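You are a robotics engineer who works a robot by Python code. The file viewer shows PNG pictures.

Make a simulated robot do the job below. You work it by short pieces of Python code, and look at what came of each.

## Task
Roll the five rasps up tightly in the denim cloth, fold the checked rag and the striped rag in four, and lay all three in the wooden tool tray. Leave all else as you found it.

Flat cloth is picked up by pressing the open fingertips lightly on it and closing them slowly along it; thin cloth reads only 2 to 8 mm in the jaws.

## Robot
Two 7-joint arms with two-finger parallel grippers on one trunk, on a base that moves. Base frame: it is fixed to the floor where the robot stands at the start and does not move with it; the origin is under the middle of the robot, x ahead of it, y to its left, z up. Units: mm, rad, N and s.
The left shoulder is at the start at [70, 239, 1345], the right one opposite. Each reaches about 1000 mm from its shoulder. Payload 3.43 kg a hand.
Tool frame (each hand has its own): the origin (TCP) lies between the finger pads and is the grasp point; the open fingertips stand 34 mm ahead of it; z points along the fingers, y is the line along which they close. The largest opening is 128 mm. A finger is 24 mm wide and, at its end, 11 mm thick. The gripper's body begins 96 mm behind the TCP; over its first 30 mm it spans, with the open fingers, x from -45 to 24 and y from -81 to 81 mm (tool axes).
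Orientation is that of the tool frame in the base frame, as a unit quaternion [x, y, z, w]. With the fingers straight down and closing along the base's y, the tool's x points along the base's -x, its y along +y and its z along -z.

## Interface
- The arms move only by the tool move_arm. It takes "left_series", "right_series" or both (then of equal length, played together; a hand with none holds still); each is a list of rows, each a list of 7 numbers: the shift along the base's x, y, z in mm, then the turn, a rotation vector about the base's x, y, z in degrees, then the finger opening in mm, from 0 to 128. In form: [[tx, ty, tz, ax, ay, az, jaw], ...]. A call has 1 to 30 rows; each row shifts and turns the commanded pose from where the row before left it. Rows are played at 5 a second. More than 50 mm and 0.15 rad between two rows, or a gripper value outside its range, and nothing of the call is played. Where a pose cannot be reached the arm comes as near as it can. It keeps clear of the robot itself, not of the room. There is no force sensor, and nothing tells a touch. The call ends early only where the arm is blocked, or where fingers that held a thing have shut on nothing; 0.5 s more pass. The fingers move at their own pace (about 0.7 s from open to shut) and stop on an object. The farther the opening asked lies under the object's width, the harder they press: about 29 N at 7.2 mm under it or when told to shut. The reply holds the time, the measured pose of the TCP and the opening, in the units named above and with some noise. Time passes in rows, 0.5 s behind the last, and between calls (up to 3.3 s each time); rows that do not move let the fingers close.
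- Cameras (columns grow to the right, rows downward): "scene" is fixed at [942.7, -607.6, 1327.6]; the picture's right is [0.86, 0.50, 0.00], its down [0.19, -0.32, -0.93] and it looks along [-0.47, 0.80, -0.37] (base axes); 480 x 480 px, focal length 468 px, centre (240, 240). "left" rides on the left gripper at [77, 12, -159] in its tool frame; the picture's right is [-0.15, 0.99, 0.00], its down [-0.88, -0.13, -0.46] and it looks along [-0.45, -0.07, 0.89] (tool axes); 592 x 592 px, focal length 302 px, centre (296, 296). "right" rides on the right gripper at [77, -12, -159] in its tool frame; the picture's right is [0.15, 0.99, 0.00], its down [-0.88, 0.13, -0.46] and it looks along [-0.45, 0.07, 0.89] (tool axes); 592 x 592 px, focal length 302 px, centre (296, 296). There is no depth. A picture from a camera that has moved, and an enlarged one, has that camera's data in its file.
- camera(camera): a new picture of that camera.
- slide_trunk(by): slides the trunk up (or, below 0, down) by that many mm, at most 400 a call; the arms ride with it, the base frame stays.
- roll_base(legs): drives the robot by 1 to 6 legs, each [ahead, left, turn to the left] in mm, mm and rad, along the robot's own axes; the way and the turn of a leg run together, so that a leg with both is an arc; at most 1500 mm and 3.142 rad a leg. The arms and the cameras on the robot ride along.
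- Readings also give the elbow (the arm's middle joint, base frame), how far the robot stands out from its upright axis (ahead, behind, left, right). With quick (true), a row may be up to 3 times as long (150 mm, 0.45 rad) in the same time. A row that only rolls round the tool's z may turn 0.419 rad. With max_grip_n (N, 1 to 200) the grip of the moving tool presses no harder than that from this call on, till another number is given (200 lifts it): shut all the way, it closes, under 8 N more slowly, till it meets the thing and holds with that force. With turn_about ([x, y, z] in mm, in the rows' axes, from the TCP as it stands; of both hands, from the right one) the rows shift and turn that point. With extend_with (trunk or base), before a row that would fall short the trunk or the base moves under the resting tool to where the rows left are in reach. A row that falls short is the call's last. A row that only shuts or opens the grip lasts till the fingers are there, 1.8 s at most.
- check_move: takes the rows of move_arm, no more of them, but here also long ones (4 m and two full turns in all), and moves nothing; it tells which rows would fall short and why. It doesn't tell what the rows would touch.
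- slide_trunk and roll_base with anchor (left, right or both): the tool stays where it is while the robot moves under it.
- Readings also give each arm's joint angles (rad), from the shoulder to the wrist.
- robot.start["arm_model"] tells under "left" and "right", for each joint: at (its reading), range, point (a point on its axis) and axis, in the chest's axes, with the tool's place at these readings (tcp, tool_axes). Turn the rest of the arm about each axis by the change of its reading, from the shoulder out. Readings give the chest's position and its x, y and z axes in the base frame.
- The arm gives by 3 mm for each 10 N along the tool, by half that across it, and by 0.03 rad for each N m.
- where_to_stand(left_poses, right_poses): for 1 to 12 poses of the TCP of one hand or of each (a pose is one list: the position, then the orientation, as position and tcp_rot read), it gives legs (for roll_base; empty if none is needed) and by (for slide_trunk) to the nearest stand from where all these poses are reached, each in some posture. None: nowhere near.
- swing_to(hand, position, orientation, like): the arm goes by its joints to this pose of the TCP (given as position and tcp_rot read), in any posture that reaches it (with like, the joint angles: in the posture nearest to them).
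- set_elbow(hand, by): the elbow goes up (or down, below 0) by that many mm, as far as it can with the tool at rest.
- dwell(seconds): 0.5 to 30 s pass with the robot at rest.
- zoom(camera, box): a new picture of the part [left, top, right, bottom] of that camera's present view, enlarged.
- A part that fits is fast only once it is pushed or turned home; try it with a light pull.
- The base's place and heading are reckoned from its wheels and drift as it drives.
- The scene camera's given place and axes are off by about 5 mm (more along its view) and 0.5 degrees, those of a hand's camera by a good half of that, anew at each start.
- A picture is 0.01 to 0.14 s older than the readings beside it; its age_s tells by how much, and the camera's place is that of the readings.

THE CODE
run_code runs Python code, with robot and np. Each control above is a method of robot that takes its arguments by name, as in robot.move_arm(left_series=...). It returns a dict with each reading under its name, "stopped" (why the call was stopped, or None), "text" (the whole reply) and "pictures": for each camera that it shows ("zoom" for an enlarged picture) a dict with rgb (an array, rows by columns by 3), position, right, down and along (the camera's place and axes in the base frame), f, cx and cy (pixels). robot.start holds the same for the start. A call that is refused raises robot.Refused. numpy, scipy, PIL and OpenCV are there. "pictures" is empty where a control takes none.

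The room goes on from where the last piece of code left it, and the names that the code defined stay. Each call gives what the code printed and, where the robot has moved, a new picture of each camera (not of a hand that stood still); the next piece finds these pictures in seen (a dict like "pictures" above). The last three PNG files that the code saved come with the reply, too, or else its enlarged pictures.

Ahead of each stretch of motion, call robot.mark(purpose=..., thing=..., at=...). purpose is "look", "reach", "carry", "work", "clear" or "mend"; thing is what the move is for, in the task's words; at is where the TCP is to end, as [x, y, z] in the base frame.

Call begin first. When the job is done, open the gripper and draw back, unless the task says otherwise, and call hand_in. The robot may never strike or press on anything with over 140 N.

Request:
begin()

```text
The code runs in /workdir/runs/start0.
time: 0.0
left_position: [544.1, 509.0, 1226.3]
left_tcp_rot: [-0.001, 1.0, 0.0, 0.0]
left_gripper_width: 128.1
left_joint angles: [-0.581, 2.096, 0.492, 1.717, 1.983, -1.365, 0.38]
left_elbow: [220.0, 602.0, 1520.0]
right_position: [355.8, -66.8, 1324.4]
right_tcp_rot: [0.0, 1.0, 0.0, -0.001]
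right_gripper_width: 128.1
right_joint angles: [2.323, 0.466, -1.679, 2.262, -0.892, 1.353, -1.459]
right_elbow: [362.0, -403.0, 1614.0]
trunk travel left (down, up): [-825.0, 115.0]
robot x, y, heading: [-1.3, 2.4, 0.006]
stands out: [600.0, 300.0, 690.0, 470.0]
chest position: [4.4, 1.9, 1344.7]
chest axes: [[1.0, 0.0, -0.0032], [0.0, 1.0, -0.0014], [0.0032, 0.0014, 1.0]]
at 0 s; pictures: scene, right, left
```

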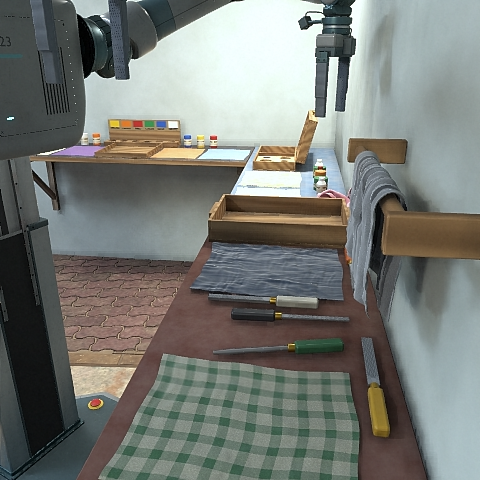

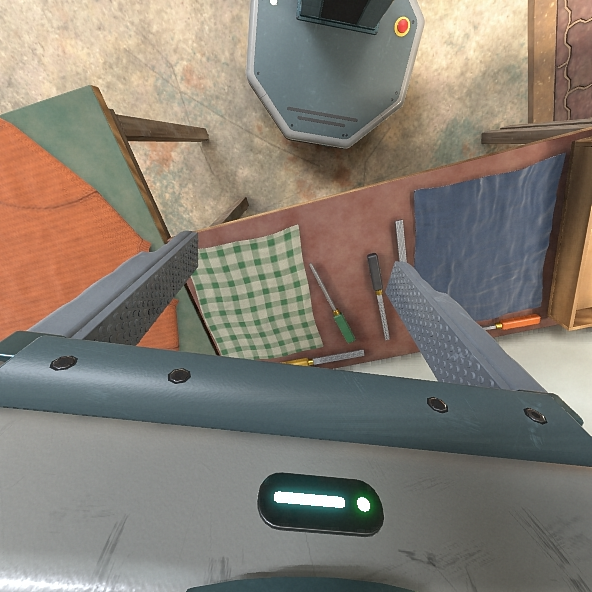

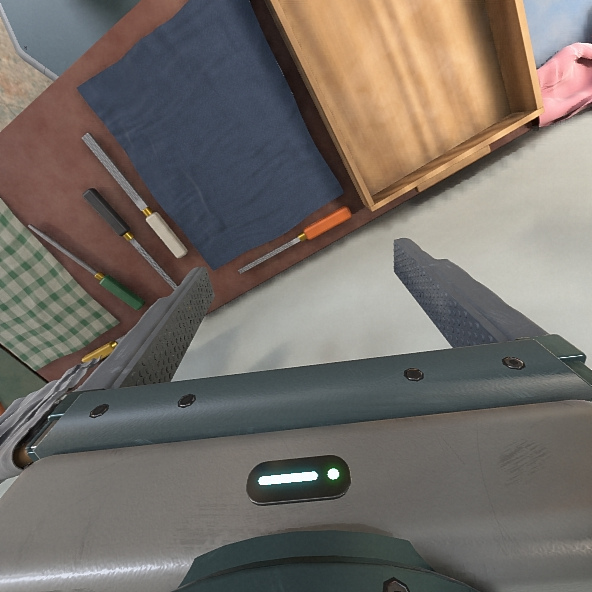

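```python
import numpy as np, json
from PIL import Image
S=robot.start
print(S.keys())
print(S['text'])
for k,p in S['pictures'].items():
    print(k,{a:(b if a!='rgb' else b.shape) for a,b in p.items()})
print(json.dumps(S['arm_model'],default=lambda o:np.array(o).tolist()))
z=robot.zoom(camera='scene',box=[300,110,460,330])
z2=robot.zoom(camera='scene',box=[170,180,410,420])
z3=robot.zoom(camera='right',box=[160,100,592,400])
print(z['text'])
```

```text
dict_keys(['stopped', 'text', 'time', 'left_position', 'left_tcp_rot', 'left_gripper_width', 'left_joint angles', 'left_elbow', 'right_position', 'right_tcp_rot', 'right_gripper_width', 'right_joint angles', 'right_elbow', 'trunk travel left (down, up)', 'robot x, y, heading', 'stands out', 'chest position', 'chest axes', 'pictures', 'arm_model'])
time: 0.0
left_position: [544.1, 509.0, 1226.3]
left_tcp_rot: [-0.001, 1.0, 0.0, 0.0]
left_gripper_width: 128.1
left_joint angles: [-0.581, 2.096, 0.492, 1.717, 1.983, -1.365, 0.38]
left_elbow: [220.0, 602.0, 1520.0]
right_position: [355.8, -66.8, 1324.4]
right_tcp_rot: [0.0, 1.0, 0.0, -0.001]
right_gripper_width: 128.1
right_joint angles: [2.323, 0.466, -1.679, 2.262, -0.892, 1.353, -1.459]
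right_elbow: [362.0, -403.0, 1614.0]
trunk travel left (down, up): [-825.0, 115.0]
robot x, y, heading: [-1.3, 2.4, 0.006]
stands out: [600.0, 300.0, 690.0, 470.0]
chest position: [4.4, 1.9, 1344.7]
chest axes: [[1.0, 0.0, -0.0032], [0.0, 1.0, -0.0014], [0.0032, 0.0014, 1.0]]
scene {'position': array([ 942.7, -607.6, 1327.6]), 'right': array([0.865 , 0.5018, 0.    ]), 'down': array([ 0.1864, -0.3213, -0.9285]), 'along': array([-0.4659,  0.8031, -0.3714]), 'f': 467.5, 'cx': 240.0, 'cy': 240.0, 'age_s': 0.029, 'rgb': (480, 480, 3)}
right {'position': array([ 278.3,  -78.4, 1482.8]), 'right': array([-0.1456,  0.9894,  0.0014]), 'down': array([0.8816, 0.1291, 0.4539]), 'along': array([ 0.4488,  0.0673, -0.8911]), 'f': 302.0, 'cx': 296.0, 'cy': 296.0, 'age_s': 0.031, 'rgb': (592, 592, 3)}
left {'position': array([ 467.3,  520.9, 1384.4]), 'right': array([ 1.456e-01,  9.894e-01, -1.000e-04]), 'down': array([ 0.8812, -0.1297,  0.4548]), 'along': array([ 0.4498, -0.0663, -0.8906]), 'f': 302.0, 'cx': 296.0, 'cy': 296.0, 'age_s': 0.044, 'rgb': (592, 592, 3)}
{"left": {"at": [-0.58172, 2.09684, 0.49288, 1.71793, 1.98339, -1.36467, 0.37961], "range": [[-1.15192, 2.96706], [-0.40143, 2.56563], [-2.56563, 2.56563], [0.03491, 2.51327], [-2.86234, 2.86234], [-2.00713, 2.00713], [-3.00197, 3.00197]], "point": [[65.6, 161.4, 0.8], [65.6, 237.6, 0.9], [100.9, 348.6, 55.1], [214.6, 600.0, 177.0], [326.2, 587.9, 168.4], [534.6, 505.1, 122.7], [535.0, 505.2, 67.7]], "axis": [[0.0, -1.0, -0.0014], [0.8373, 0.0008, -0.5467], [-0.2745, -0.8642, -0.4217], [-0.0204, 0.4437, -0.896], [-0.9107, 0.3615, 0.1998], [-0.3698, -0.9291, -0.0042], [-0.0062, -0.002, 1.0]], "slides": [false, false, false, false, false, false, false], "tcp": [536.1, 505.6, -113.3], "tool_axes": [[-1.0, -0.0009, -0.0062], [-0.0009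, 1.0, 0.002], [0.0062, 0.002, -1.0]]}, "right": {"at": [2.32303, 0.466, -1.67936, 2.26195, -0.89221, 1.3528, -1.45979], "range": [[-1.15192, 2.96706], [-0.40143, 2.56563], [-2.56563, 2.56563], [0.03491, 2.51327], [-2.86234, 2.86234], [-2.00713, 2.00713], [-3.00197, 3.00197]], "point": [[65.6, -165.2, 0.3], [65.6, -241.3, 0.2], [149.2, -299.2, 78.9], [357.3, -405.2, 269.9], [370.4, -293.4, 267.0], [346.0, -71.2, 218.0], [346.2, -71.0, 163.0]], "axis": [[0.0, -1.0, -0.0014], [0.6857, 0.001, -0.7279], [0.6503, -0.4502, 0.612], [-0.6462, 0.0957, 0.7571], [-0.1068, 0.971, -0.2139], [-0.9939, -0.1105, -0.0053], [0.005, 0.0031, -1.0]], "slides": [false, false, false, false, false, false, false], "tcp": [347.2, -70.5, -18.0], "tool_axes": [[-1.0, 0.0003, -0.005], [0.0003, 1.0, 0.0031], [0.005, 0.0031, -1.0]]}}
2.18 times; it has an f, cx and cy of its own
at 0 s; pictures: 002_zoom.png, 003_zoom.png, 004_zoom.png
```

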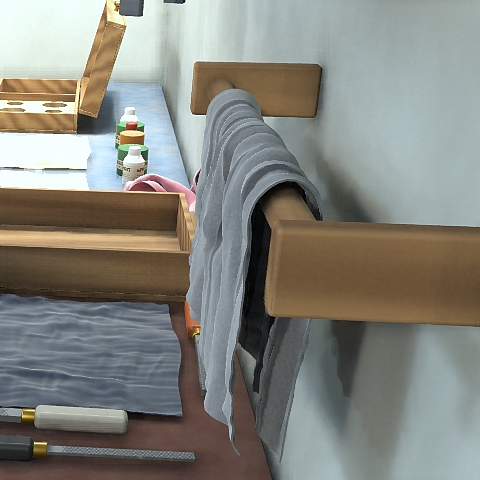

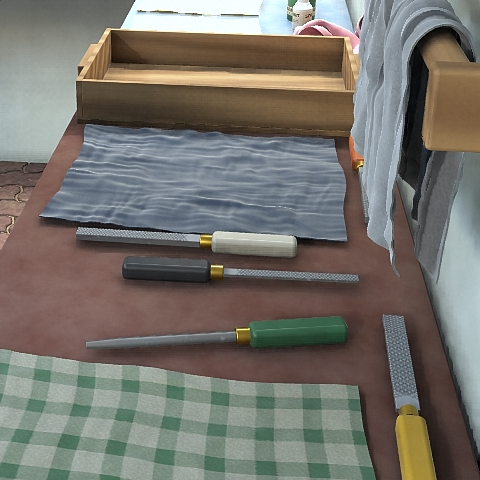

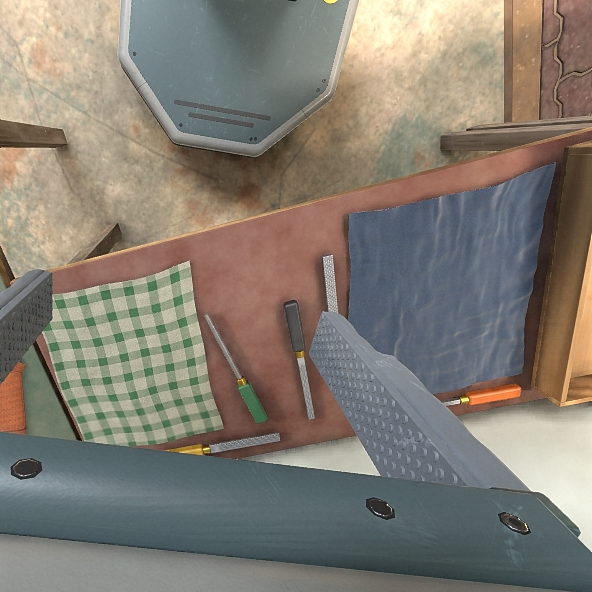

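```python
import numpy as np
from PIL import Image, ImageDraw
from scipy.spatial.transform import Rotation as R
np.set_printoptions(precision=1,suppress=True,linewidth=160)
def ray(p,u,v):
    d=np.array(p['along'])+np.array(p['right'])*(u-p['cx'])/p['f']+np.array(p['down'])*(v-p['cy'])/p['f']
    return np.array(p['position'],float),d/np.linalg.norm(d)
def onz(p,u,v,z):
    o,d=ray(p,u,v); return o+d*(z-o[2])/d[2]
def proj(p,X):
    X=np.array(X,float)-np.array(p['position']); a=X@np.array(p['along'])
    return np.array([p['cx']+p['f']*(X@np.array(p['right']))/a,p['cy']+p['f']*(X@np.array(p['down']))/a])
def tri(*obs):
    A=np.zeros((3,3));b=np.zeros(3);rs=[]
    for p,u,v in obs:
        o,d=ray(p,u,v);M=np.eye(3)-np.outer(d,d);A+=M;b+=M@o;rs.append((o,M))
    X=np.linalg.solve(A,b)
    return X,[round(float(np.linalg.norm(M@(X-o))),1) for o,M in rs]
P0=S['pictures']
def Z(cam,box):
    return robot.zoom(camera=cam,box=list(box))['pictures']['zoom']
za=Z('left',[0,0,300,300]); zb=Z('left',[200,0,592,300]); zc=Z('left',[0,200,296,496])
```

```text
at 0 s; pictures: 005_zoom.png, 006_zoom.png, 007_zoom.png
```

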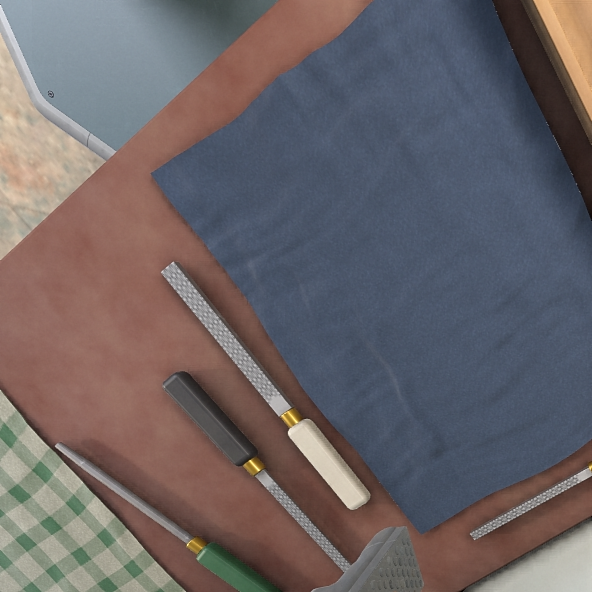

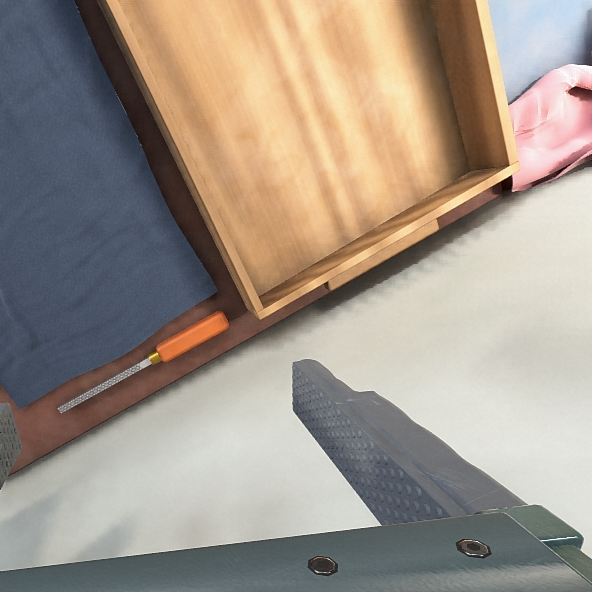

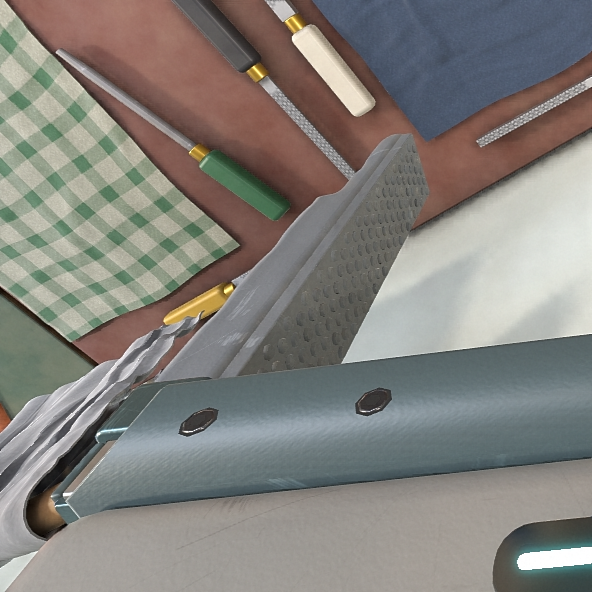

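```python
s,r,l=P0['scene'],P0['right'],P0['left']
zs1=z['pictures']['zoom'];zs2=z2['pictures']['zoom'];zr=z3['pictures']['zoom']
print('denim near-left',tri((zs2,39,216),(zr,349,213),(za,151,174)))
print('denim near-right',tri((zs2,347,241),(za,422,533)))
print('denim far-left',tri((zs2,85,124),(zr,556,162)))
print('denim far-right',tri((zs2,335,139),(zr,523,373),(zb,217,292)))
print('check corner',tri((s,163,353),(zr,190,261)))
print('check corner2',tri((zs2,359,386),(zr,222,428),(zc,240,245)))
print('white tip',tri((zs2,77,234),(zr,328,256),(za,168,267)))
print('white ferr',tri((zs2,206,241),(za,290,417)))
print('green tip',tri((zs2,86,345),(zr,207,316),(za,57,446)))
print('green ferr',tri((zs2,243,336),(zr,243,382),(za,196,546)))
print('black ferr',tri((zs2,217,272),(zr,300,354),(za,254,466)))
print('tray near right top',tri((zs2,356,93),(zb,260,317),(zr,561,405)))
print('tray far right top',tri((zs2,349,37),(zb,518,168)))
```

```text
denim near-left (array([337.3, 187.9, 806. ]), [4.3, 7.2, 4.2])
denim near-right (array([676.3, 319.1, 805.4]), [0.6, 0.6])
denim far-left (array([217.6, 473.3, 800.1]), [2.7, 2.7])
denim far-right (array([562.1, 598.4, 805. ]), [3.5, 5.2, 3.5])
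check corner (array([443.9, -44.4, 802. ]), [4.1, 4.1])
check corner2 (array([769. ,  71.3, 802.4]), [4.0, 5.2, 2.0])
white tip (array([403.6, 172.9, 808.5]), [2.5, 4.5, 2.9])
white ferr (array([541.8, 229.5, 811.1]), [0.9, 0.9])
green tip (array([532.6,  -3.5, 810.3]), [1.7, 3.3, 2.1])
green ferr (array([652.3,  84.3, 810.3]), [1.2, 2.5, 1.8])
black ferr (array([580.4, 176.3, 809.2]), [1.9, 2.6, 1.1])
tray near right top (array([582.4, 632.2, 869.7]), [2.9, 3.6, 2.6])
tray far right top (array([482.9, 884.4, 869.7]), [2.8, 2.8])
at 0 s; pictures: none, as the robot has not moved
```

```python
import cv2
for nm,p,pts in [('front r',r,[(200,232),(380,184),(590,129)]),('front l',l,[(0,132),(138,0)]),('back l',l,[(215,311),(400,215)]),('back r',r,[(330,372),(420,355)]),('front s',s,[(78,478),(207,238)]),('back s',s,[(426,478),(385,330)])]:
    print(nm,[onz(p,u,v,801) for u,v in pts])
def ortho(p,z,o,ex,ey,xr,yr,sc=1.0):
    # image: columns along ex, rows along -ey
    xs=np.arange(xr[0],xr[1],1/sc);ys=np.arange(yr[1],yr[0],-1/sc)
    X,Y=np.meshgrid(xs,ys)
    W=np.array([o[0],o[1],z])+X[...,None]*np.array([*ex[:2],0])+Y[...,None]*np.array([*ey[:2],0])-np.array(p['position'])
    a=W@np.array(p['along']);u=p['cx']+p['f']*(W@np.array(p['right']))/a;v=p['cy']+p['f']*(W@np.array(p['down']))/a
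    u[a<=0]=-10
    return cv2.remap(np.ascontiguousarray(p['rgb']),(u-0.5).astype(np.float32),(v-0.5).astype(np.float32),cv2.INTER_CUBIC)
```

```text
front r [array([ 491.1, -267.9,  801. ]), array([330.7, 111.3, 801. ]), array([170.4, 494.8, 801. ])]
front l [array([379.4,  25.6, 801. ]), array([253.3, 321.5, 801. ])]
back l [array([772.8, 293.6, 801. ]), array([619.2, 699. , 801. ])]
back r [array([852.6, 107. , 801. ]), array([755.5, 345.7, 801. ])]
front s [array([ 524.2, -317.1,  801. ]), array([186.3, 494.6, 801. ])]
back s [array([925.9, -84.1, 801. ]), array([787.9, 250.9, 801. ])]
at 0 s; pictures: none, as the robot has not moved
```

```python
TH=np.radians(22.6)
EA=np.array([np.cos(TH),np.sin(TH),0]);EB=np.array([-np.sin(TH),np.cos(TH),0]);EZ=np.array([0,0,1.])
RT=np.stack([EA,EB,EZ],1)
def W(a,b=None,z=None):
    if b is None: a,b,z=a
    return RT@np.array([a,b,z],float)
def T(X): return RT.T@np.array(X,float)
def topview(p,z=802,ar=(300,900),br=(-650,750),sc=1.0,grid=100,name=None):
    # picture: columns = b growing to the LEFT (robot's view), rows = a growing UP
    bs=np.arange(br[1],br[0],-1/sc);As=np.arange(ar[1],ar[0],-1/sc)
    B,A=np.meshgrid(bs,As)
    Wp=A[...,None]*EA+B[...,None]*EB+z*EZ-np.array(p['position'])
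    a=Wp@np.array(p['along']);u=p['cx']+p['f']*(Wp@np.array(p['right']))/a;v=p['cy']+p['f']*(Wp@np.array(p['down']))/a
    u[a<=0]=-10
    im=cv2.remap(np.ascontiguousarray(p['rgb']),(u-0.5).astype(np.float32),(v-0.5).astype(np.float32),cv2.INTER_CUBIC)
    im=Image.fromarray(im);d=ImageDraw.Draw(im,'RGBA')
    if grid:
        for b in range(int(np.ceil(br[0]/grid))*grid,int(br[1])+1,grid):
            x=(br[1]-b)*sc;d.line([(x,0),(x,im.size[1])],fill=(255,255,0,90));d.text((x+2,2),str(b),fill=(255,0,0,255))
        for a_ in range(int(np.ceil(ar[0]/grid))*grid,int(ar[1])+1,grid):
            y=(ar[1]-a_)*sc;d.line([(0,y),(im.size[0],y)],fill=(255,255,0,90));d.text((2,y+2),str(a_),fill=(255,0,0,255))
    if name: im.save(name)
    return im
topview(r,name='a.png');topview(l,name='b.png');topview(s,name='c.png')
print(T(s['position']),T(S['left_position']),T(S['right_position']))
```

```text
[ 636.8 -923.2 1327.6] [ 697.9  260.8 1226.3] [ 302.8 -198.4 1324.4]
at 0 s; pictures: a.png, b.png, c.png
```

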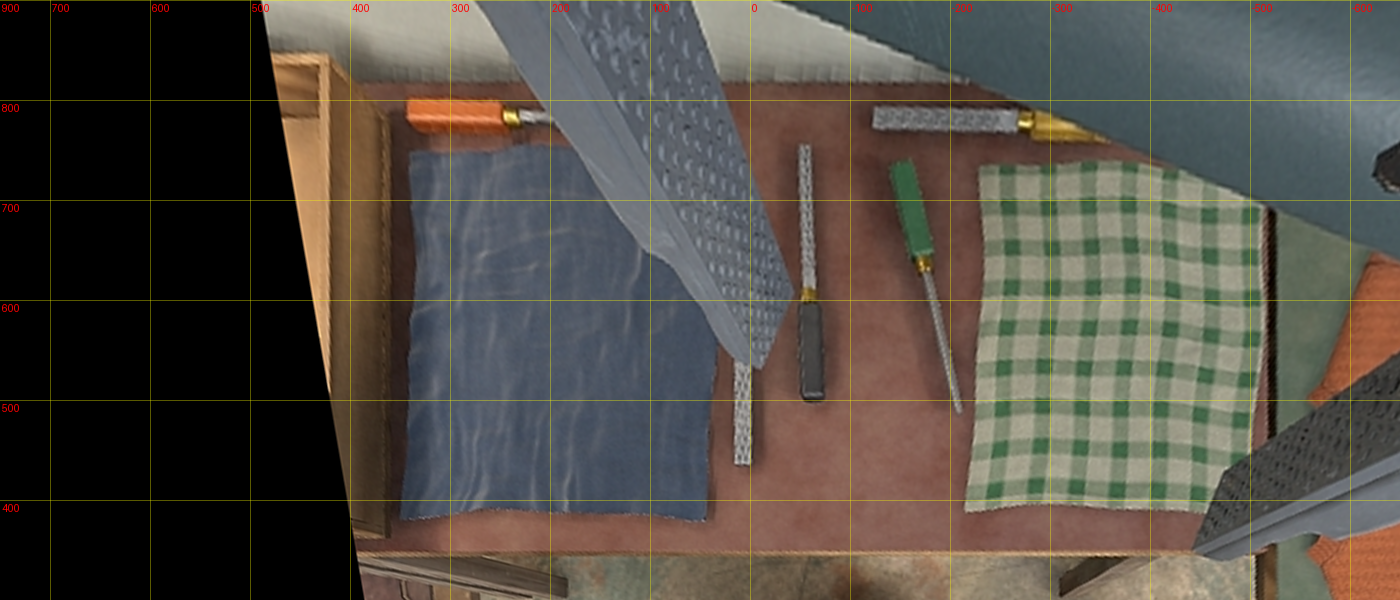

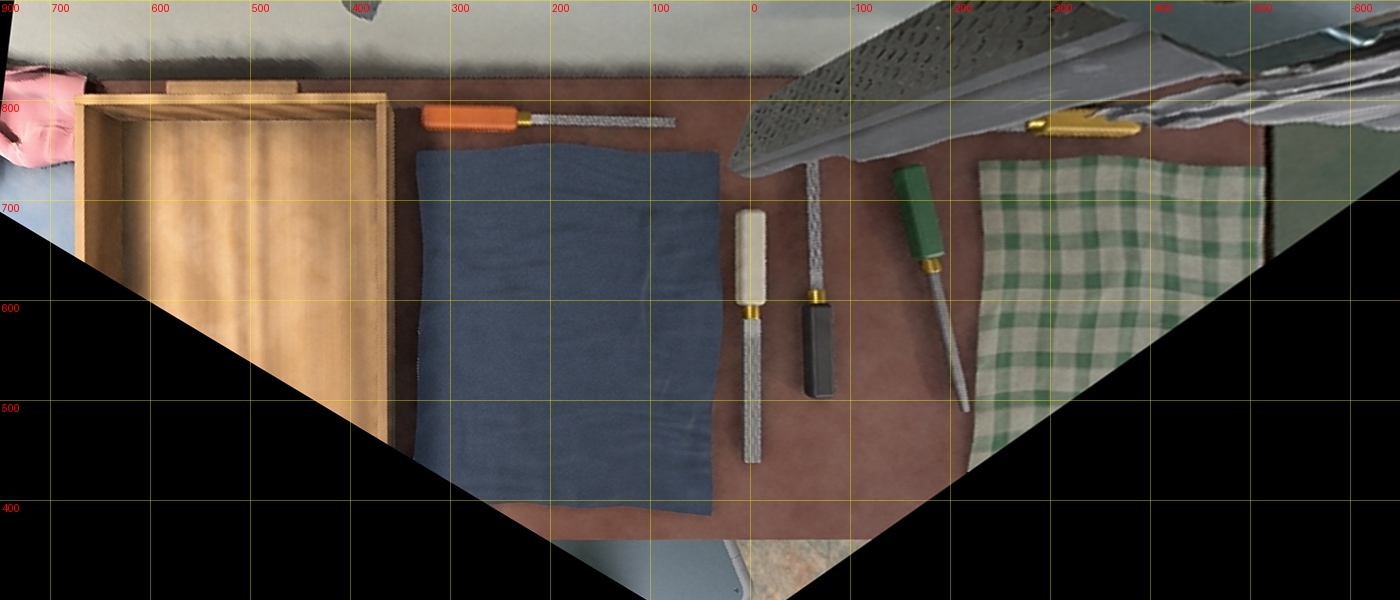

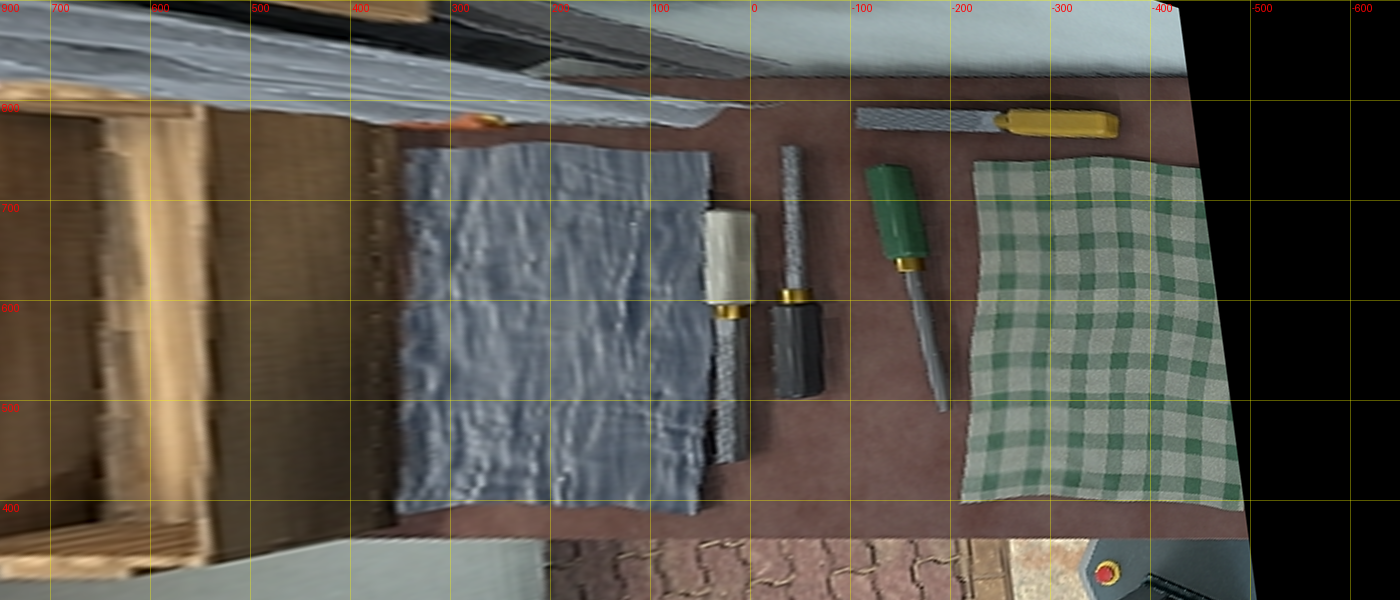

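```python
def triT(*o):
    X,e=tri(*o);return T(X),e
def ona(p,u,v,a):
    o,d=ray(p,u,v);o=T(o);d=T(d);return o+d*(a-o[0])/d[0]
def onb(p,u,v,b):
    o,d=ray(p,u,v);o=T(o);d=T(d);return o+d*(b-o[1])/d[1]
def onzT(p,u,v,z): return T(onz(p,u,v,z))
print('rod far',triT((zs1,230,103),(zc,42,517)))
print('rag far low corner',triT((zs1,187,297),(zc,205,318)))
for a in (780,800,820): print(a,'rod near',ona(zs1,290,215,a),'rod far',ona(zs1,220,90,a),'tip',ona(zs1,238,455,a))
print('green table corner',[onzT(r,95,86,z) for z in (700,750,800)],[onzT(r,165,240,z) for z in (700,750,800)])
print('leg foot',onzT(r,208,135,0),onzT(r,483,138,0),onzT(r,247,200,0))
print('base front',[onz(r,u,v,250) for u,v in [(287,140),(349,150),(403,100),(248,80),(425,20)]])
zd=Z('left',[0,330,150,480]); ze=Z('scene',[340,130,420,210]); zf=Z('scene',[335,200,455,330])
```

```text
rod far (array([ 743.4, -124.9, 1165.9]), [0.4, 0.4])
rag far low corner (array([ 730.6, -118.6, 1002.7]), [6.1, 6.1])
780 rod near [ 780.  -214.  1105.8] rod far [ 780.   245.4 1104.9] tip [ 780.  -124.4  856.7]
800 rod near [ 800.  -115.  1074.9] rod far [ 800.   408.6 1073.8] tip [800.  -12.8 790.9]
820 rod near [ 820.   -15.9 1043.9] rod far [ 820.   571.9 1042.7] tip [820.   98.7 725.2]
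green table corner [array([  16.9, -570.1,  700. ]), array([  30.3, -545.1,  750. ]), array([  43.7, -520.2,  800. ])] [array([ 365.9, -572.5,  700. ]), array([ 357.1, -547.4,  750. ]), array([ 348.2, -522.2,  800. ])]
leg foot [ 106.7 -540.     0. ] [411.7 615.9   0. ] [ 407.  -462.6    0. ]
base front [array([ 275.8, -110. ,  250. ]), array([275. , 119.8, 250. ]), array([ 96.3, 269.1, 250. ]), array([ 117.5, -263.2,  250. ]), array([-117.5,  272.9,  250. ])]
at 0 s; pictures: 008_zoom.png, 009_zoom.png, 010_zoom.png
```

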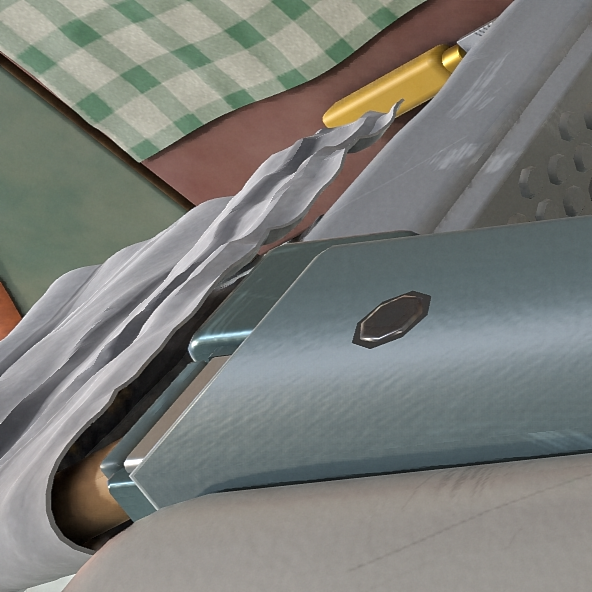

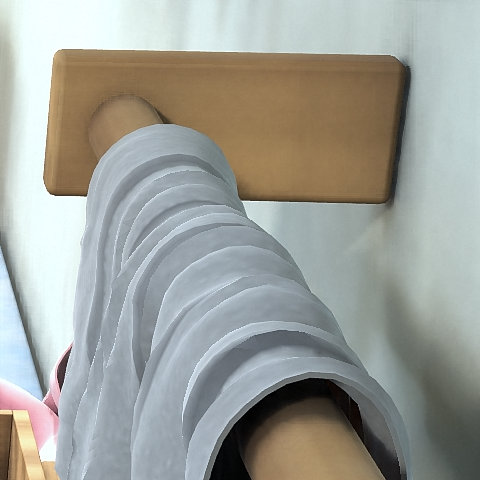

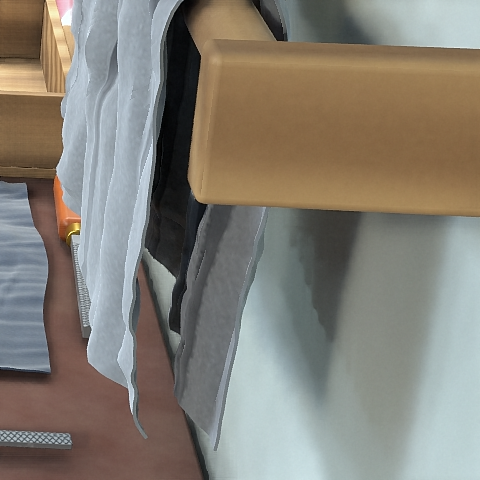

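```python
zg=Z('scene',[225,140,365,280]); zh=Z('right',[0,80,280,360]); zi=Z('left',[480,20,592,132])
```

```text
at 0 s; pictures: 011_zoom.png, 012_zoom.png, 013_zoom.png
```

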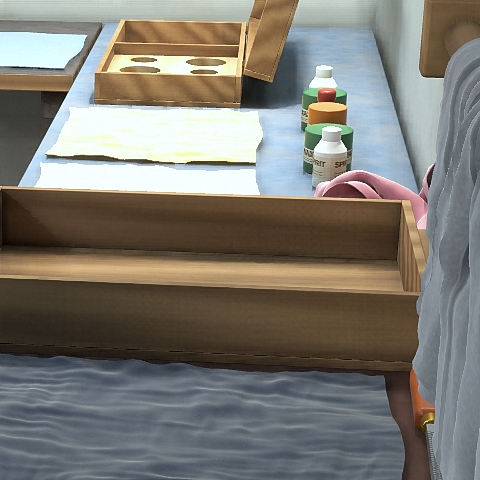

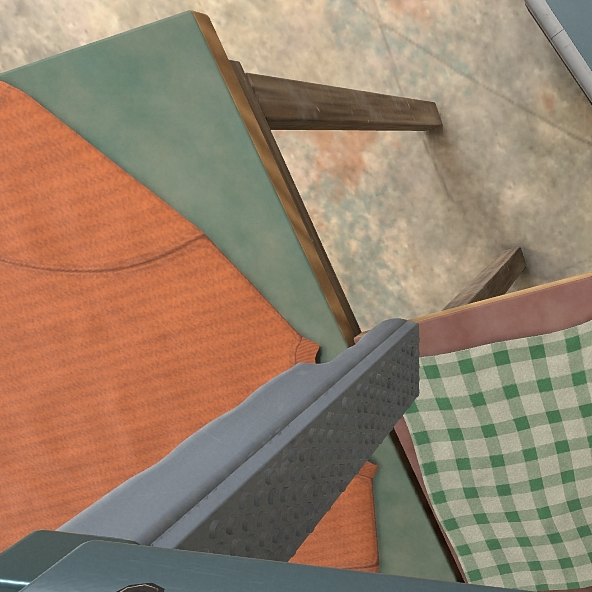

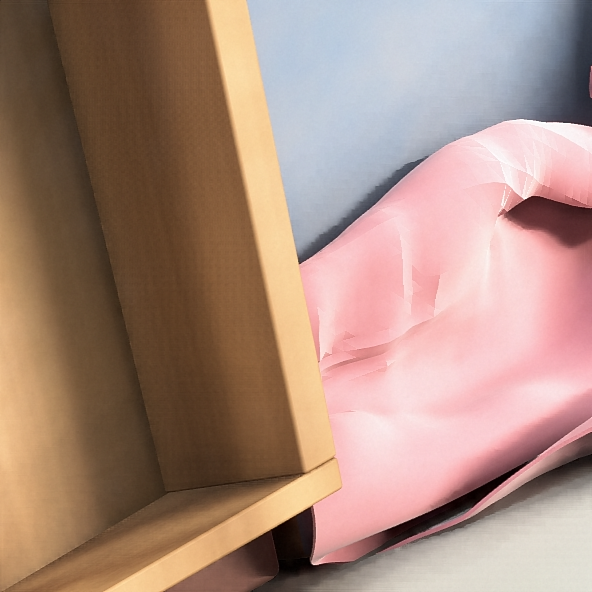

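```python
zj=Z('scene',[20,60,260,300]); zk=Z('scene',[335,160,415,240]); zl=Z('left',[0,370,100,470])
```

```text
at 0 s; pictures: 014_zoom.png, 015_zoom.png, 016_zoom.png
```

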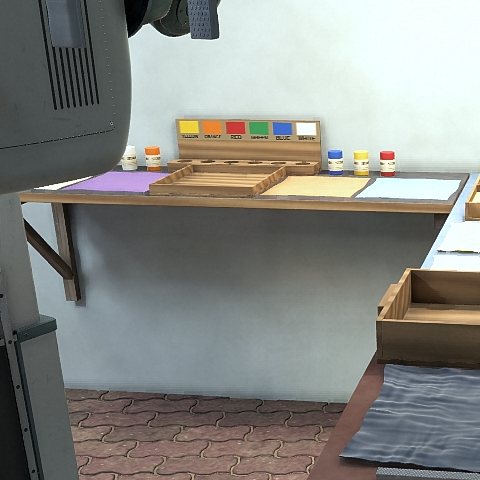

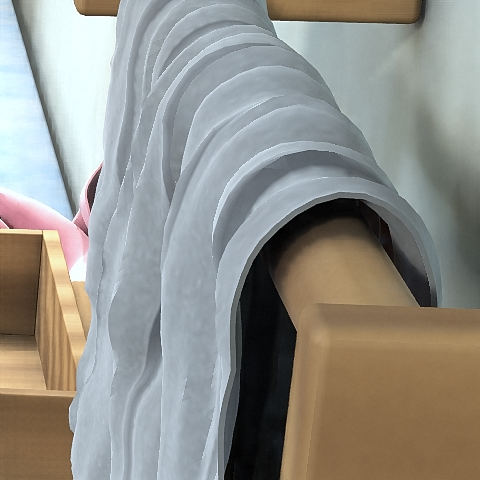

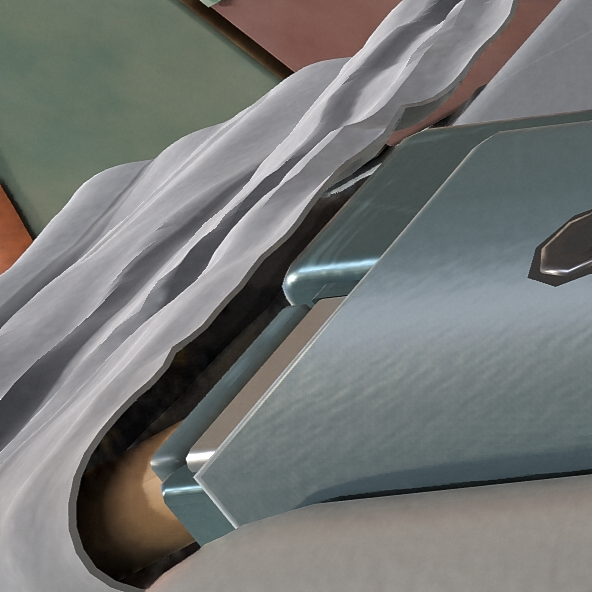

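```python
zj=Z('scene',[235,150,315,230]); zk=Z('scene',[255,170,285,200]); zl=Z('scene',[345,235,405,315])
```

```text
at 0 s; pictures: 017_zoom.png, 018_zoom.png, 019_zoom.png
```

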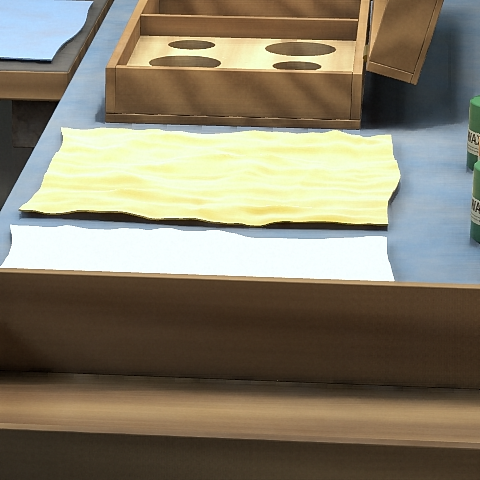

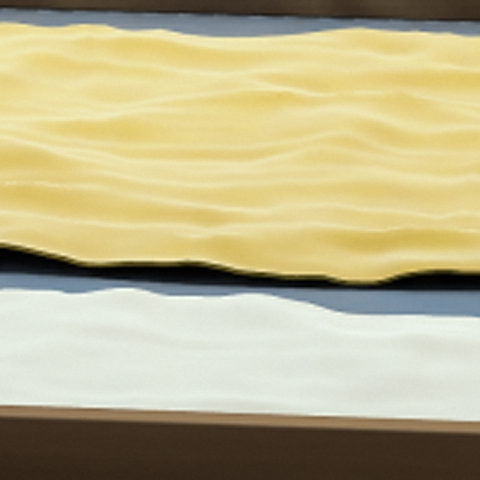

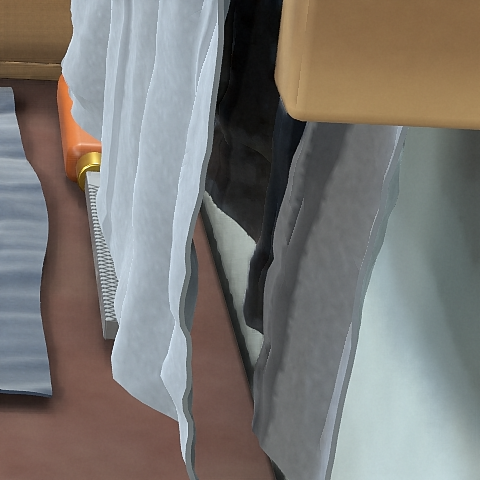

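```python
ST={'r':S}
def upd(res):
    ST['r']=res
    return res
def base_leg(a,b,head=TH):
    x,y,h=ST['r']['robot x, y, heading']
    D=W(a,b,0)[:2]-np.array([x,y]); D=np.array([[np.cos(h),np.sin(h)],[-np.sin(h),np.cos(h)]])@D
    ph=head-h
    if abs(ph)<1e-4: V=np.eye(2)
    else: V=np.array([[np.sin(ph),-(1-np.cos(ph))],[1-np.cos(ph),np.sin(ph)]])/ph
    v=np.linalg.solve(V,D); return [float(v[0]),float(v[1]),float(ph)]
def rep(res=None):
    res=res or ST['r']
    print('t',res['time'],'stopped',res['stopped'])
    for h in ('left','right'):
        M=RT.T@R.from_quat(res[h+'_tcp_rot']).as_matrix()
        print(h,'T',T(res[h+'_position']),'jaw',res[h+'_gripper_width'],'x',np.round(M[:,0],2).tolist(),'z',np.round(M[:,2],2).tolist(),'elb',T(res[h+'_elbow']),'q',np.round(res[h+'_joint angles'],2).tolist())
    x,y,h=res['robot x, y, heading'];print('base',T([x,y,0])[:2],round(h-TH,3),'chest z',res['chest position'][2])
leg=base_leg(30,140);print(leg)
robot.mark(purpose='reach',thing='rasps and denim cloth (stand square to the bench)',at=W(386,73,1204).tolist())
upd(robot.roll_base(legs=[leg]));rep()
upd(robot.slide_trunk(by=-120));rep()
```

```text
[3.232447621473992, 141.43475827772255, 0.3884444109507185]
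t 2.4 stopped None
left T [ 572.6  647.3 1227. ] jaw 128.1 x [-1.0, -0.01, 0.0] z [-0.0, 0.0, -1.0] elb [ 247.7  740.7 1521. ] q [-0.58, 2.1, 0.49, 1.72, 1.98, -1.36, 0.38]
right T [ 387.7   70.6 1324.3] jaw 128.1 x [-1.0, -0.01, 0.0] z [-0.0, 0.0, -1.0] elb [ 396.2 -263.5 1614. ] q [2.32, 0.47, -1.68, 2.26, -0.89, 1.35, -1.46]
base [ 31.2 135.2] 0.003 chest z 1344.8
t 4.4 stopped None
left T [ 572.7  648.6 1107.8] jaw 128.1 x [-1.0, -0.01, 0.0] z [-0.0, -0.0, -1.0] elb [ 248.2  739.4 1402. ] q [-0.58, 2.1, 0.49, 1.71, 1.99, -1.36, 0.38]
right T [ 387.    72.  1205.9] jaw 128.1 x [-1.0, -0.01, 0.0] z [-0.0, 0.0, -1.0] elb [ 395.8 -264.4 1495. ] q [2.33, 0.47, -1.68, 2.26, -0.89, 1.36, -1.46]
base [ 31.2 135.2] 0.004 chest z 1225.1
at 4 s; pictures: scene, right, left
```

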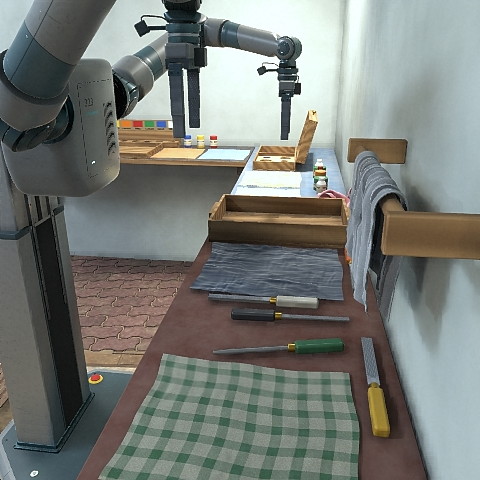

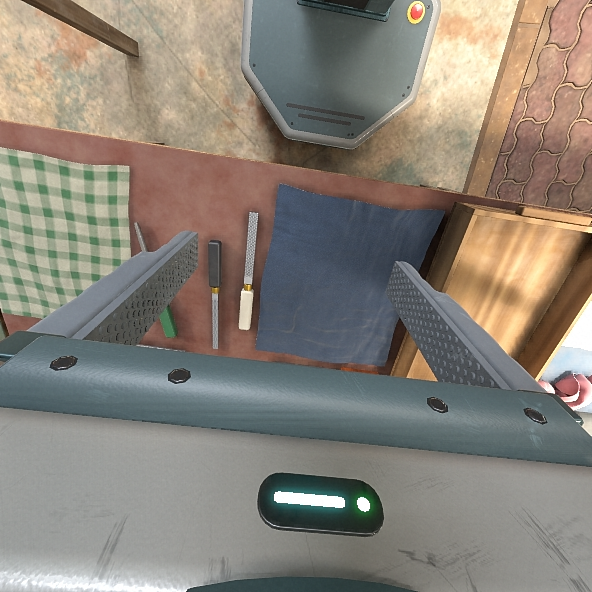

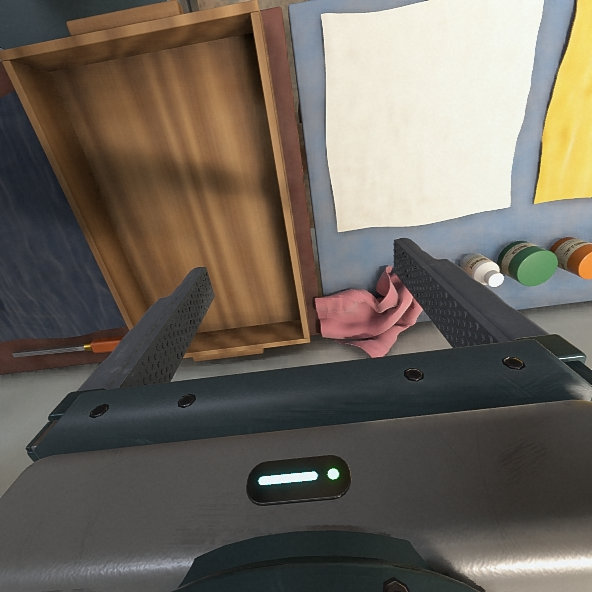

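```python
P1=dict(seen)
zm=Z('scene',[110,0,260,150]); zn=Z('scene',[265,280,355,370]); zo=Z('scene',[320,330,440,450])
```

```text
at 4 s; pictures: 023_zoom.png, 024_zoom.png, 025_zoom.png
```

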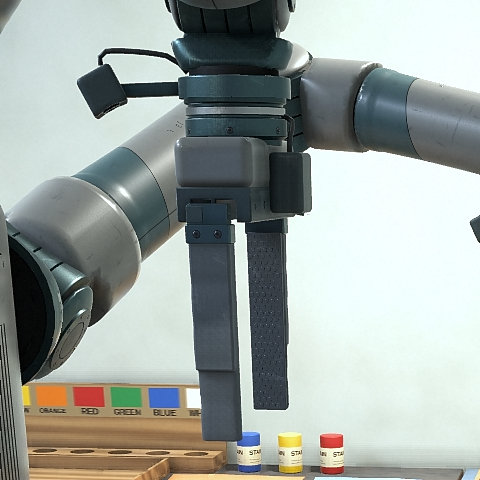

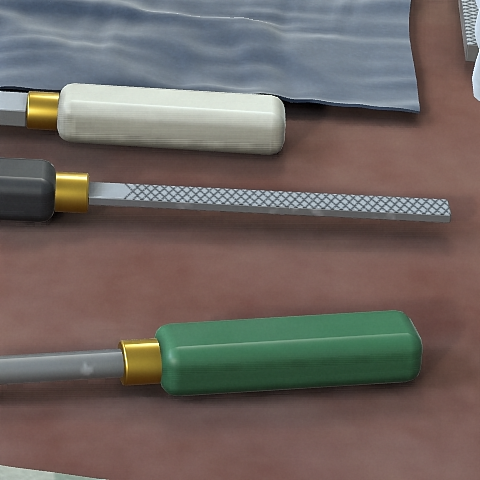

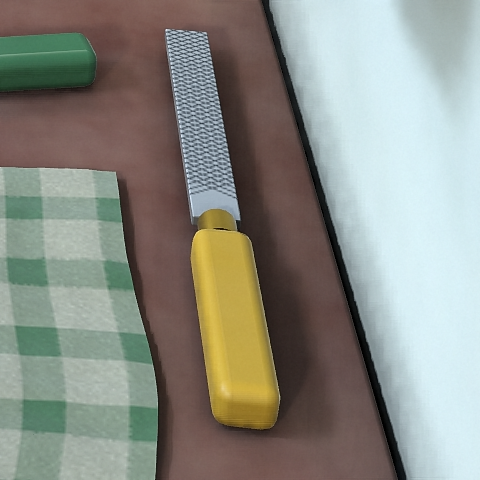

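```python
zp=Z('right',[130,200,290,360]); zq=Z('left',[0,280,140,420]); zs3=Z('scene',[200,275,290,365])
```

```text
at 4 s; pictures: 026_zoom.png, 027_zoom.png, 028_zoom.png
```

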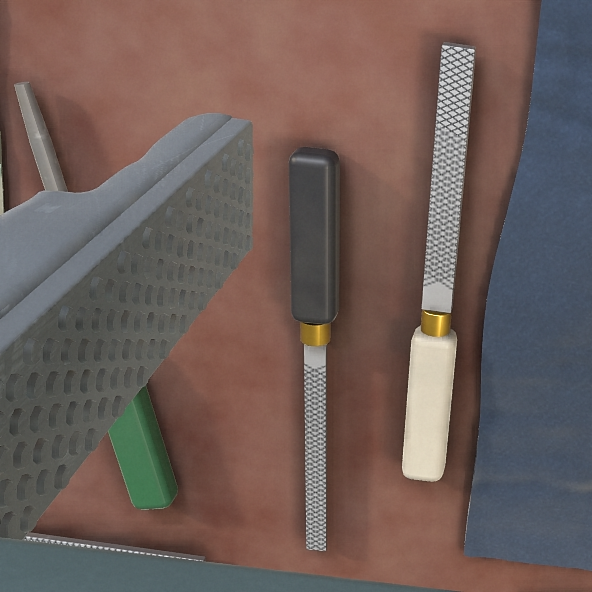

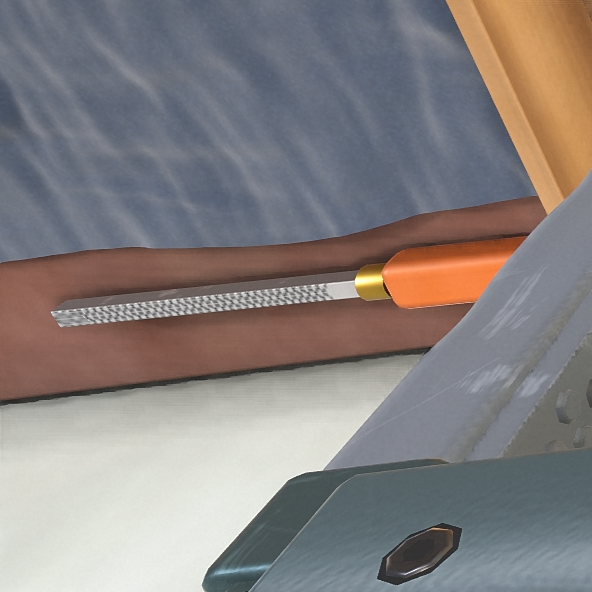

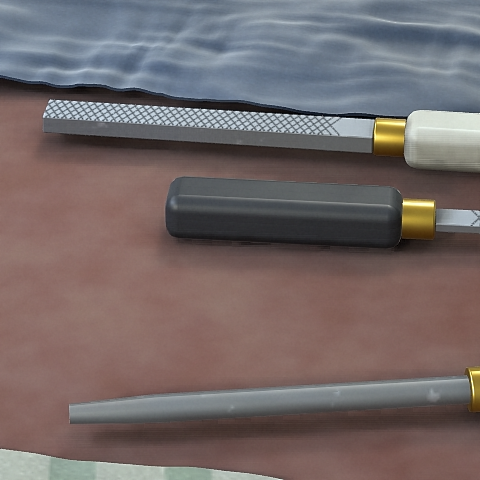

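```python
print('yellow handle rear',onb(zo,212,412,-375),onb(zo,279,412,-375),onb(zo,245,430,-385),onb(zo,243,399,-385))
for nm,p,pts,zz in [('black',zp,[(314,149),(315,333),(316,549),(290,230),(339,230),(304,450),(327,450)],812),
  ('white',zp,[(458,45),(436,322),(423,480),(406,410),(451,410),(432,170),(464,170)],812),
  ('green',zp,[(21,83),(156,505)],812),
  ('orange',zq,[(57,318),(371,282),(450,247),(450,306)],812),
  ('yellow',zo,[(186,31),(217,222),(246,415),(178,130),(223,130)],812),
  ('green s',zn,[(141,362),(421,345)],812),('green tip',zs3,[(69,413)],812)]:
    print(nm,[onzT(p,u,v,zz) for u,v in pts])
print('ferrules',triT((zp,315,333),(zn,72,192)),triT((zp,436,322),(zn,43,111)))
print('denim corner',triT((zp,465,555),(zn,419,111)))
# kinematics
AM=S['arm_model']
def fk(h,q):
    m=AM[h];M=np.eye(3);t=np.zeros(3);pts=[];axs=[]
    for i in range(7):
        p=np.array(m['point'][i]);ax=np.array(m['axis'][i]);ax=ax/np.linalg.norm(ax)
        pts.append(M@p+t);axs.append(M@ax)
        Ri=R.from_rotvec(ax*(q[i]-m['at'][i])).as_matrix()
        t=t+M@(p-Ri@p);M=M@Ri
    return M@np.array(m['tcp'])+t,M@np.array(m['tool_axes']).T,np.array(pts),np.array(axs)
def chestT(res=None):
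    res=res or ST['r'];return T(res['chest position']),RT.T@np.array(res['chest axes']).T
def fkT(h,q,ch=None):
    c,C=ch or chestT();p,M,pts,axs=fk(h,q)
    return c+C@p,C@M,c+pts@C.T,axs@C.T
for h in ('left','right'):
    p,M,pts,axs=fkT(h,ST['r'][h+'_joint angles']);print(h,p,pts[3],pts[5])
```

```text
yellow handle rear [ 759.7 -375.   814.1] [ 783. -375.  817.] [ 769.7 -385.   816.7] [ 767.5 -385.   830.6]
black [array([494.8, -65. , 812. ]), array([599.1, -61.2, 812. ]), array([746. , -55.9, 812. ]), array([540.6, -76. , 812. ]), array([536.7, -50.6, 812. ]), array([675.9, -65.1, 812. ]), array([673.9, -51.9, 812. ])]
white [array([432. ,   2.5, 812. ]), array([582.3,   3.9, 812. ]), array([686.2,   4.6, 812. ]), array([640.2,  -8.5, 812. ]), array([636.4,  16.8, 812. ]), array([496.7,  -5. , 812. ]), array([494.3,  11.2, 812. ])]
green [array([ 483.1, -208.8,  812. ]), array([ 727.9, -151.1,  812. ])]
orange [array([775.3,  84.4, 812. ]), array([776.2, 231.4, 812. ]), array([763.4, 273.4, 812. ]), array([793.3, 260.1, 812. ])]
yellow [array([ 779.9, -121.9,  812. ]), array([ 776. , -264.7,  812. ]), array([ 772.3, -372.7,  812. ]), array([ 767. , -202.8,  812. ]), array([ 787.1, -200.2,  812. ])]
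green s [array([ 635.7, -175. ,  812. ]), array([ 734.5, -151.5,  812. ])]
green tip [array([ 491.9, -208.6,  812. ])]
ferrules (array([603. , -61.3, 809.5]), [2.5, 2.5]) (array([587. ,   4.2, 808.5]), [2.7, 2.7])
denim corner (array([746.1,  34.1, 803.4]), [2.2, 2.2])
left [ 569.   647.1 1111.4] [ 247.2  739.7 1401.7] [ 567.9  647.3 1347.4]
right [ 382.5   70.1 1207.1] [ 395.4 -263.8 1495. ] [ 382.4   70.2 1443.1]
at 4 s; pictures: none, as the robot has not moved
```

```python
from scipy.interpolate import PchipInterpolator
from scipy.spatial.transform import Slerp
D0=np.array([[-1,0,0],[0,1,0],[0,0,-1.]])
def ori(yaw=0,ta=0,tb=0):
    "yaw about z from the default (camera toward robot); ta: fingers lean toward the wall (+a); tb: fingers lean toward +b"
    return R.from_rotvec([np.radians(tb),0,0]).as_matrix()@R.from_rotvec([0,-np.radians(ta),0]).as_matrix()@R.from_rotvec([0,0,np.radians(yaw)]).as_matrix()@D0
CMD={}
def sync(h=None):
    for k in ([h] if h else ['left','right']):
        res=ST['r'];M=RT.T@R.from_quat(res[k+'_tcp_rot']).as_matrix()
        CMD[k]=[T(res[k+'_position'])+34*M[:,2],M,CMD[k][2] if k in CMD else 128.]
sync()
# all waypoints: (fingertip centre in bench frame, rotation, jaw)
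def meas(h):
    res=ST['r'];M=RT.T@R.from_quat(res[h+'_tcp_rot']).as_matrix();return T(res[h+'_position'])+34*M[:,2],M
def dense(h,wps,knots=None,start=None):
    w=[start or CMD[h]]+[[np.array(p,float),M,j] for p,M,j in wps]
    for i in range(1,len(w)):
        if w[i][1] is None: w[i][1]=w[i-1][1]
        if w[i][2] is None: w[i][2]=w[i-1][2]
    d=[max(np.linalg.norm(w[i+1][0]-w[i][0]),320*R.from_matrix(w[i+1][1]@w[i][1].T).magnitude(),1.) for i in range(len(w)-1)]
    return w,np.array(d)
def sample(w,d,n,ease=True):
    s=np.r_[0,np.cumsum(d)]/d.sum()
    t=np.arange(1,n+1)/n
    if ease:
        tt=np.linspace(0,1,401);e=min(2.5/n,0.4);v=np.clip(np.minimum(tt,1-tt)/e,0,1)*0.8+0.2;c=np.r_[0,np.cumsum((v[1:]+v[:-1])/2)];t=np.interp(t,tt,c/c[-1])
    t=np.clip(t,0,1)
    P=PchipInterpolator(s,np.array([x[0] for x in w]))(t)
    s[-1]=1.0
    Ms=Slerp(s,R.from_matrix([x[1] for x in w]))(t).as_matrix()
    J=np.interp(t,s,[x[2] for x in w])
    return [[P[i],Ms[i],float(J[i])] for i in range(n)]
def torows(start,ps):
    rows=[];p0,M0=start[0]-34*start[1][:,2],start[1]
    for p,M,j in ps:
        tcp=p-34*M[:,2]
        rows.append([*(RT@(tcp-p0)).tolist(),*np.degrees(RT@R.from_matrix(M@M0.T).as_rotvec()).tolist(),float(np.clip(j,0,128))]);p0,M0=tcp,M
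    return rows
def okrows(rows,step):
    a=np.array(rows);return np.linalg.norm(a[:,:3],axis=1).max()<=step and np.radians(np.linalg.norm(a[:,3:6],axis=1)).max()<=0.148
def plan(left=None,right=None,step=48,n=None,ease=True):
    Wd={h:dense(h,w) for h,w in (('left',left),('right',right)) if w}
    if len(Wd)==2 and len(left)==len(right):
        d=np.maximum(Wd['left'][1],Wd['right'][1]);Wd={h:(v[0],d) for h,v in Wd.items()}
    k=n or 1
    while True:
        ps={h:sample(*v,k,ease) for h,v in Wd.items()}
        if all(okrows(torows(CMD[h],p),step) for h,p in ps.items()): return ps
        k+=1
def play(ps,grip=None,show=True):
    n=len(next(iter(ps.values())));i=0
    while i<n:
        m=n-i if n-i<=30 else min(30,(n-i+1)//2)
        kw={h+'_series':torows(CMD[h],p[i:i+m]) for h,p in ps.items()}
        if grip: kw['max_grip_n']=grip
        res=upd(robot.move_arm(**kw))
        for h,p in ps.items(): CMD[h]=list(p[i+m-1])
        i+=m
        if res['stopped']:
            print('STOPPED',res['text']);break
    if show:
        print('t',res['time'],'rows',n)
        for h in ps:
            p,M=meas(h);print(h,'tip',p,'err',p-CMD[h][0],'rot err',round(np.degrees(R.from_matrix(M@CMD[h][1].T).magnitude()),1),'jaw',res[h+'_gripper_width'],'elb',T(res[h+'_elbow']),'q',np.round(res[h+'_joint angles'],2).tolist())
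    return res
def check(ps):
    n=len(next(iter(ps.values())));idx=np.unique(np.round(np.linspace(0,n-1,min(n,30))).astype(int))
    kw={h+'_series':torows(CMD[h],[p[i] for i in idx]) for h,p in ps.items()}
    print(n,'rows:',robot.check_move(**kw)['text'])
def mark(purpose,thing,p): robot.mark(purpose=purpose,thing=thing,at=(W(p)+[0,0,34]).round(0).tolist())
def camat(h,tip,M):
    sg=1 if h=='left' else -1
    C=RT@M
    return dict(position=W(np.array(tip)-34*M[:,2])+C@np.array([77,12*sg,-159]),right=C@np.array([-0.1456*sg,0.9894,0]),down=C@np.array([-0.8814,-0.1294*sg,-0.4544]),along=C@np.array([-0.4493,-0.0668*sg,0.8908]),f=302,cx=296,cy=296)
for tip,M in [((520,-170,1030),ori(40,45)),((540,-220,1000),ori(45,45)),((540,-220,1000),ori(30,50))]:
    c=camat('right',tip,M);print(T(c['position']),[proj(c,W(q)) for q in [(725,-125,1180),(725,-410,1180),(725,-125,1000),(725,-410,1000)]])
ps=plan(right=[((520,-200,1020),ori(40,45),70),((720,-305,880),ori(90,25),44),((775,-305,812),ori(90,21),44)]);check(ps)
```

```text
[ 347.3 -228.7 1130.2] [array([153.5, 425.4]), array([-147.3,  235.7]), array([250.1, 303. ]), array([ 52. , 120.9])]
[ 371.  -282.9 1104. ] [array([152.4, 473.6]), array([-161.9,  269.6]), array([259.5, 341.8]), array([ 69.2, 146. ])]
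[ 353.1 -268.9 1077.6] [array([223. , 470.8]), array([-50.6, 345.9]), array([297. , 335.7]), array([ 87.8, 197.9])]
18 rows: right hand would fall short: row 4, 5, 6, 7, 8, 16, 17, 18 (row 4: joint 4 at its end (1 is at the shoulder); short by 33.0 mm and 0.105 rad; another posture of the arm reaches the last pose; with extend_with the robot looks for a place from which the rows are in reach)
at 4 s; pictures: scene
```

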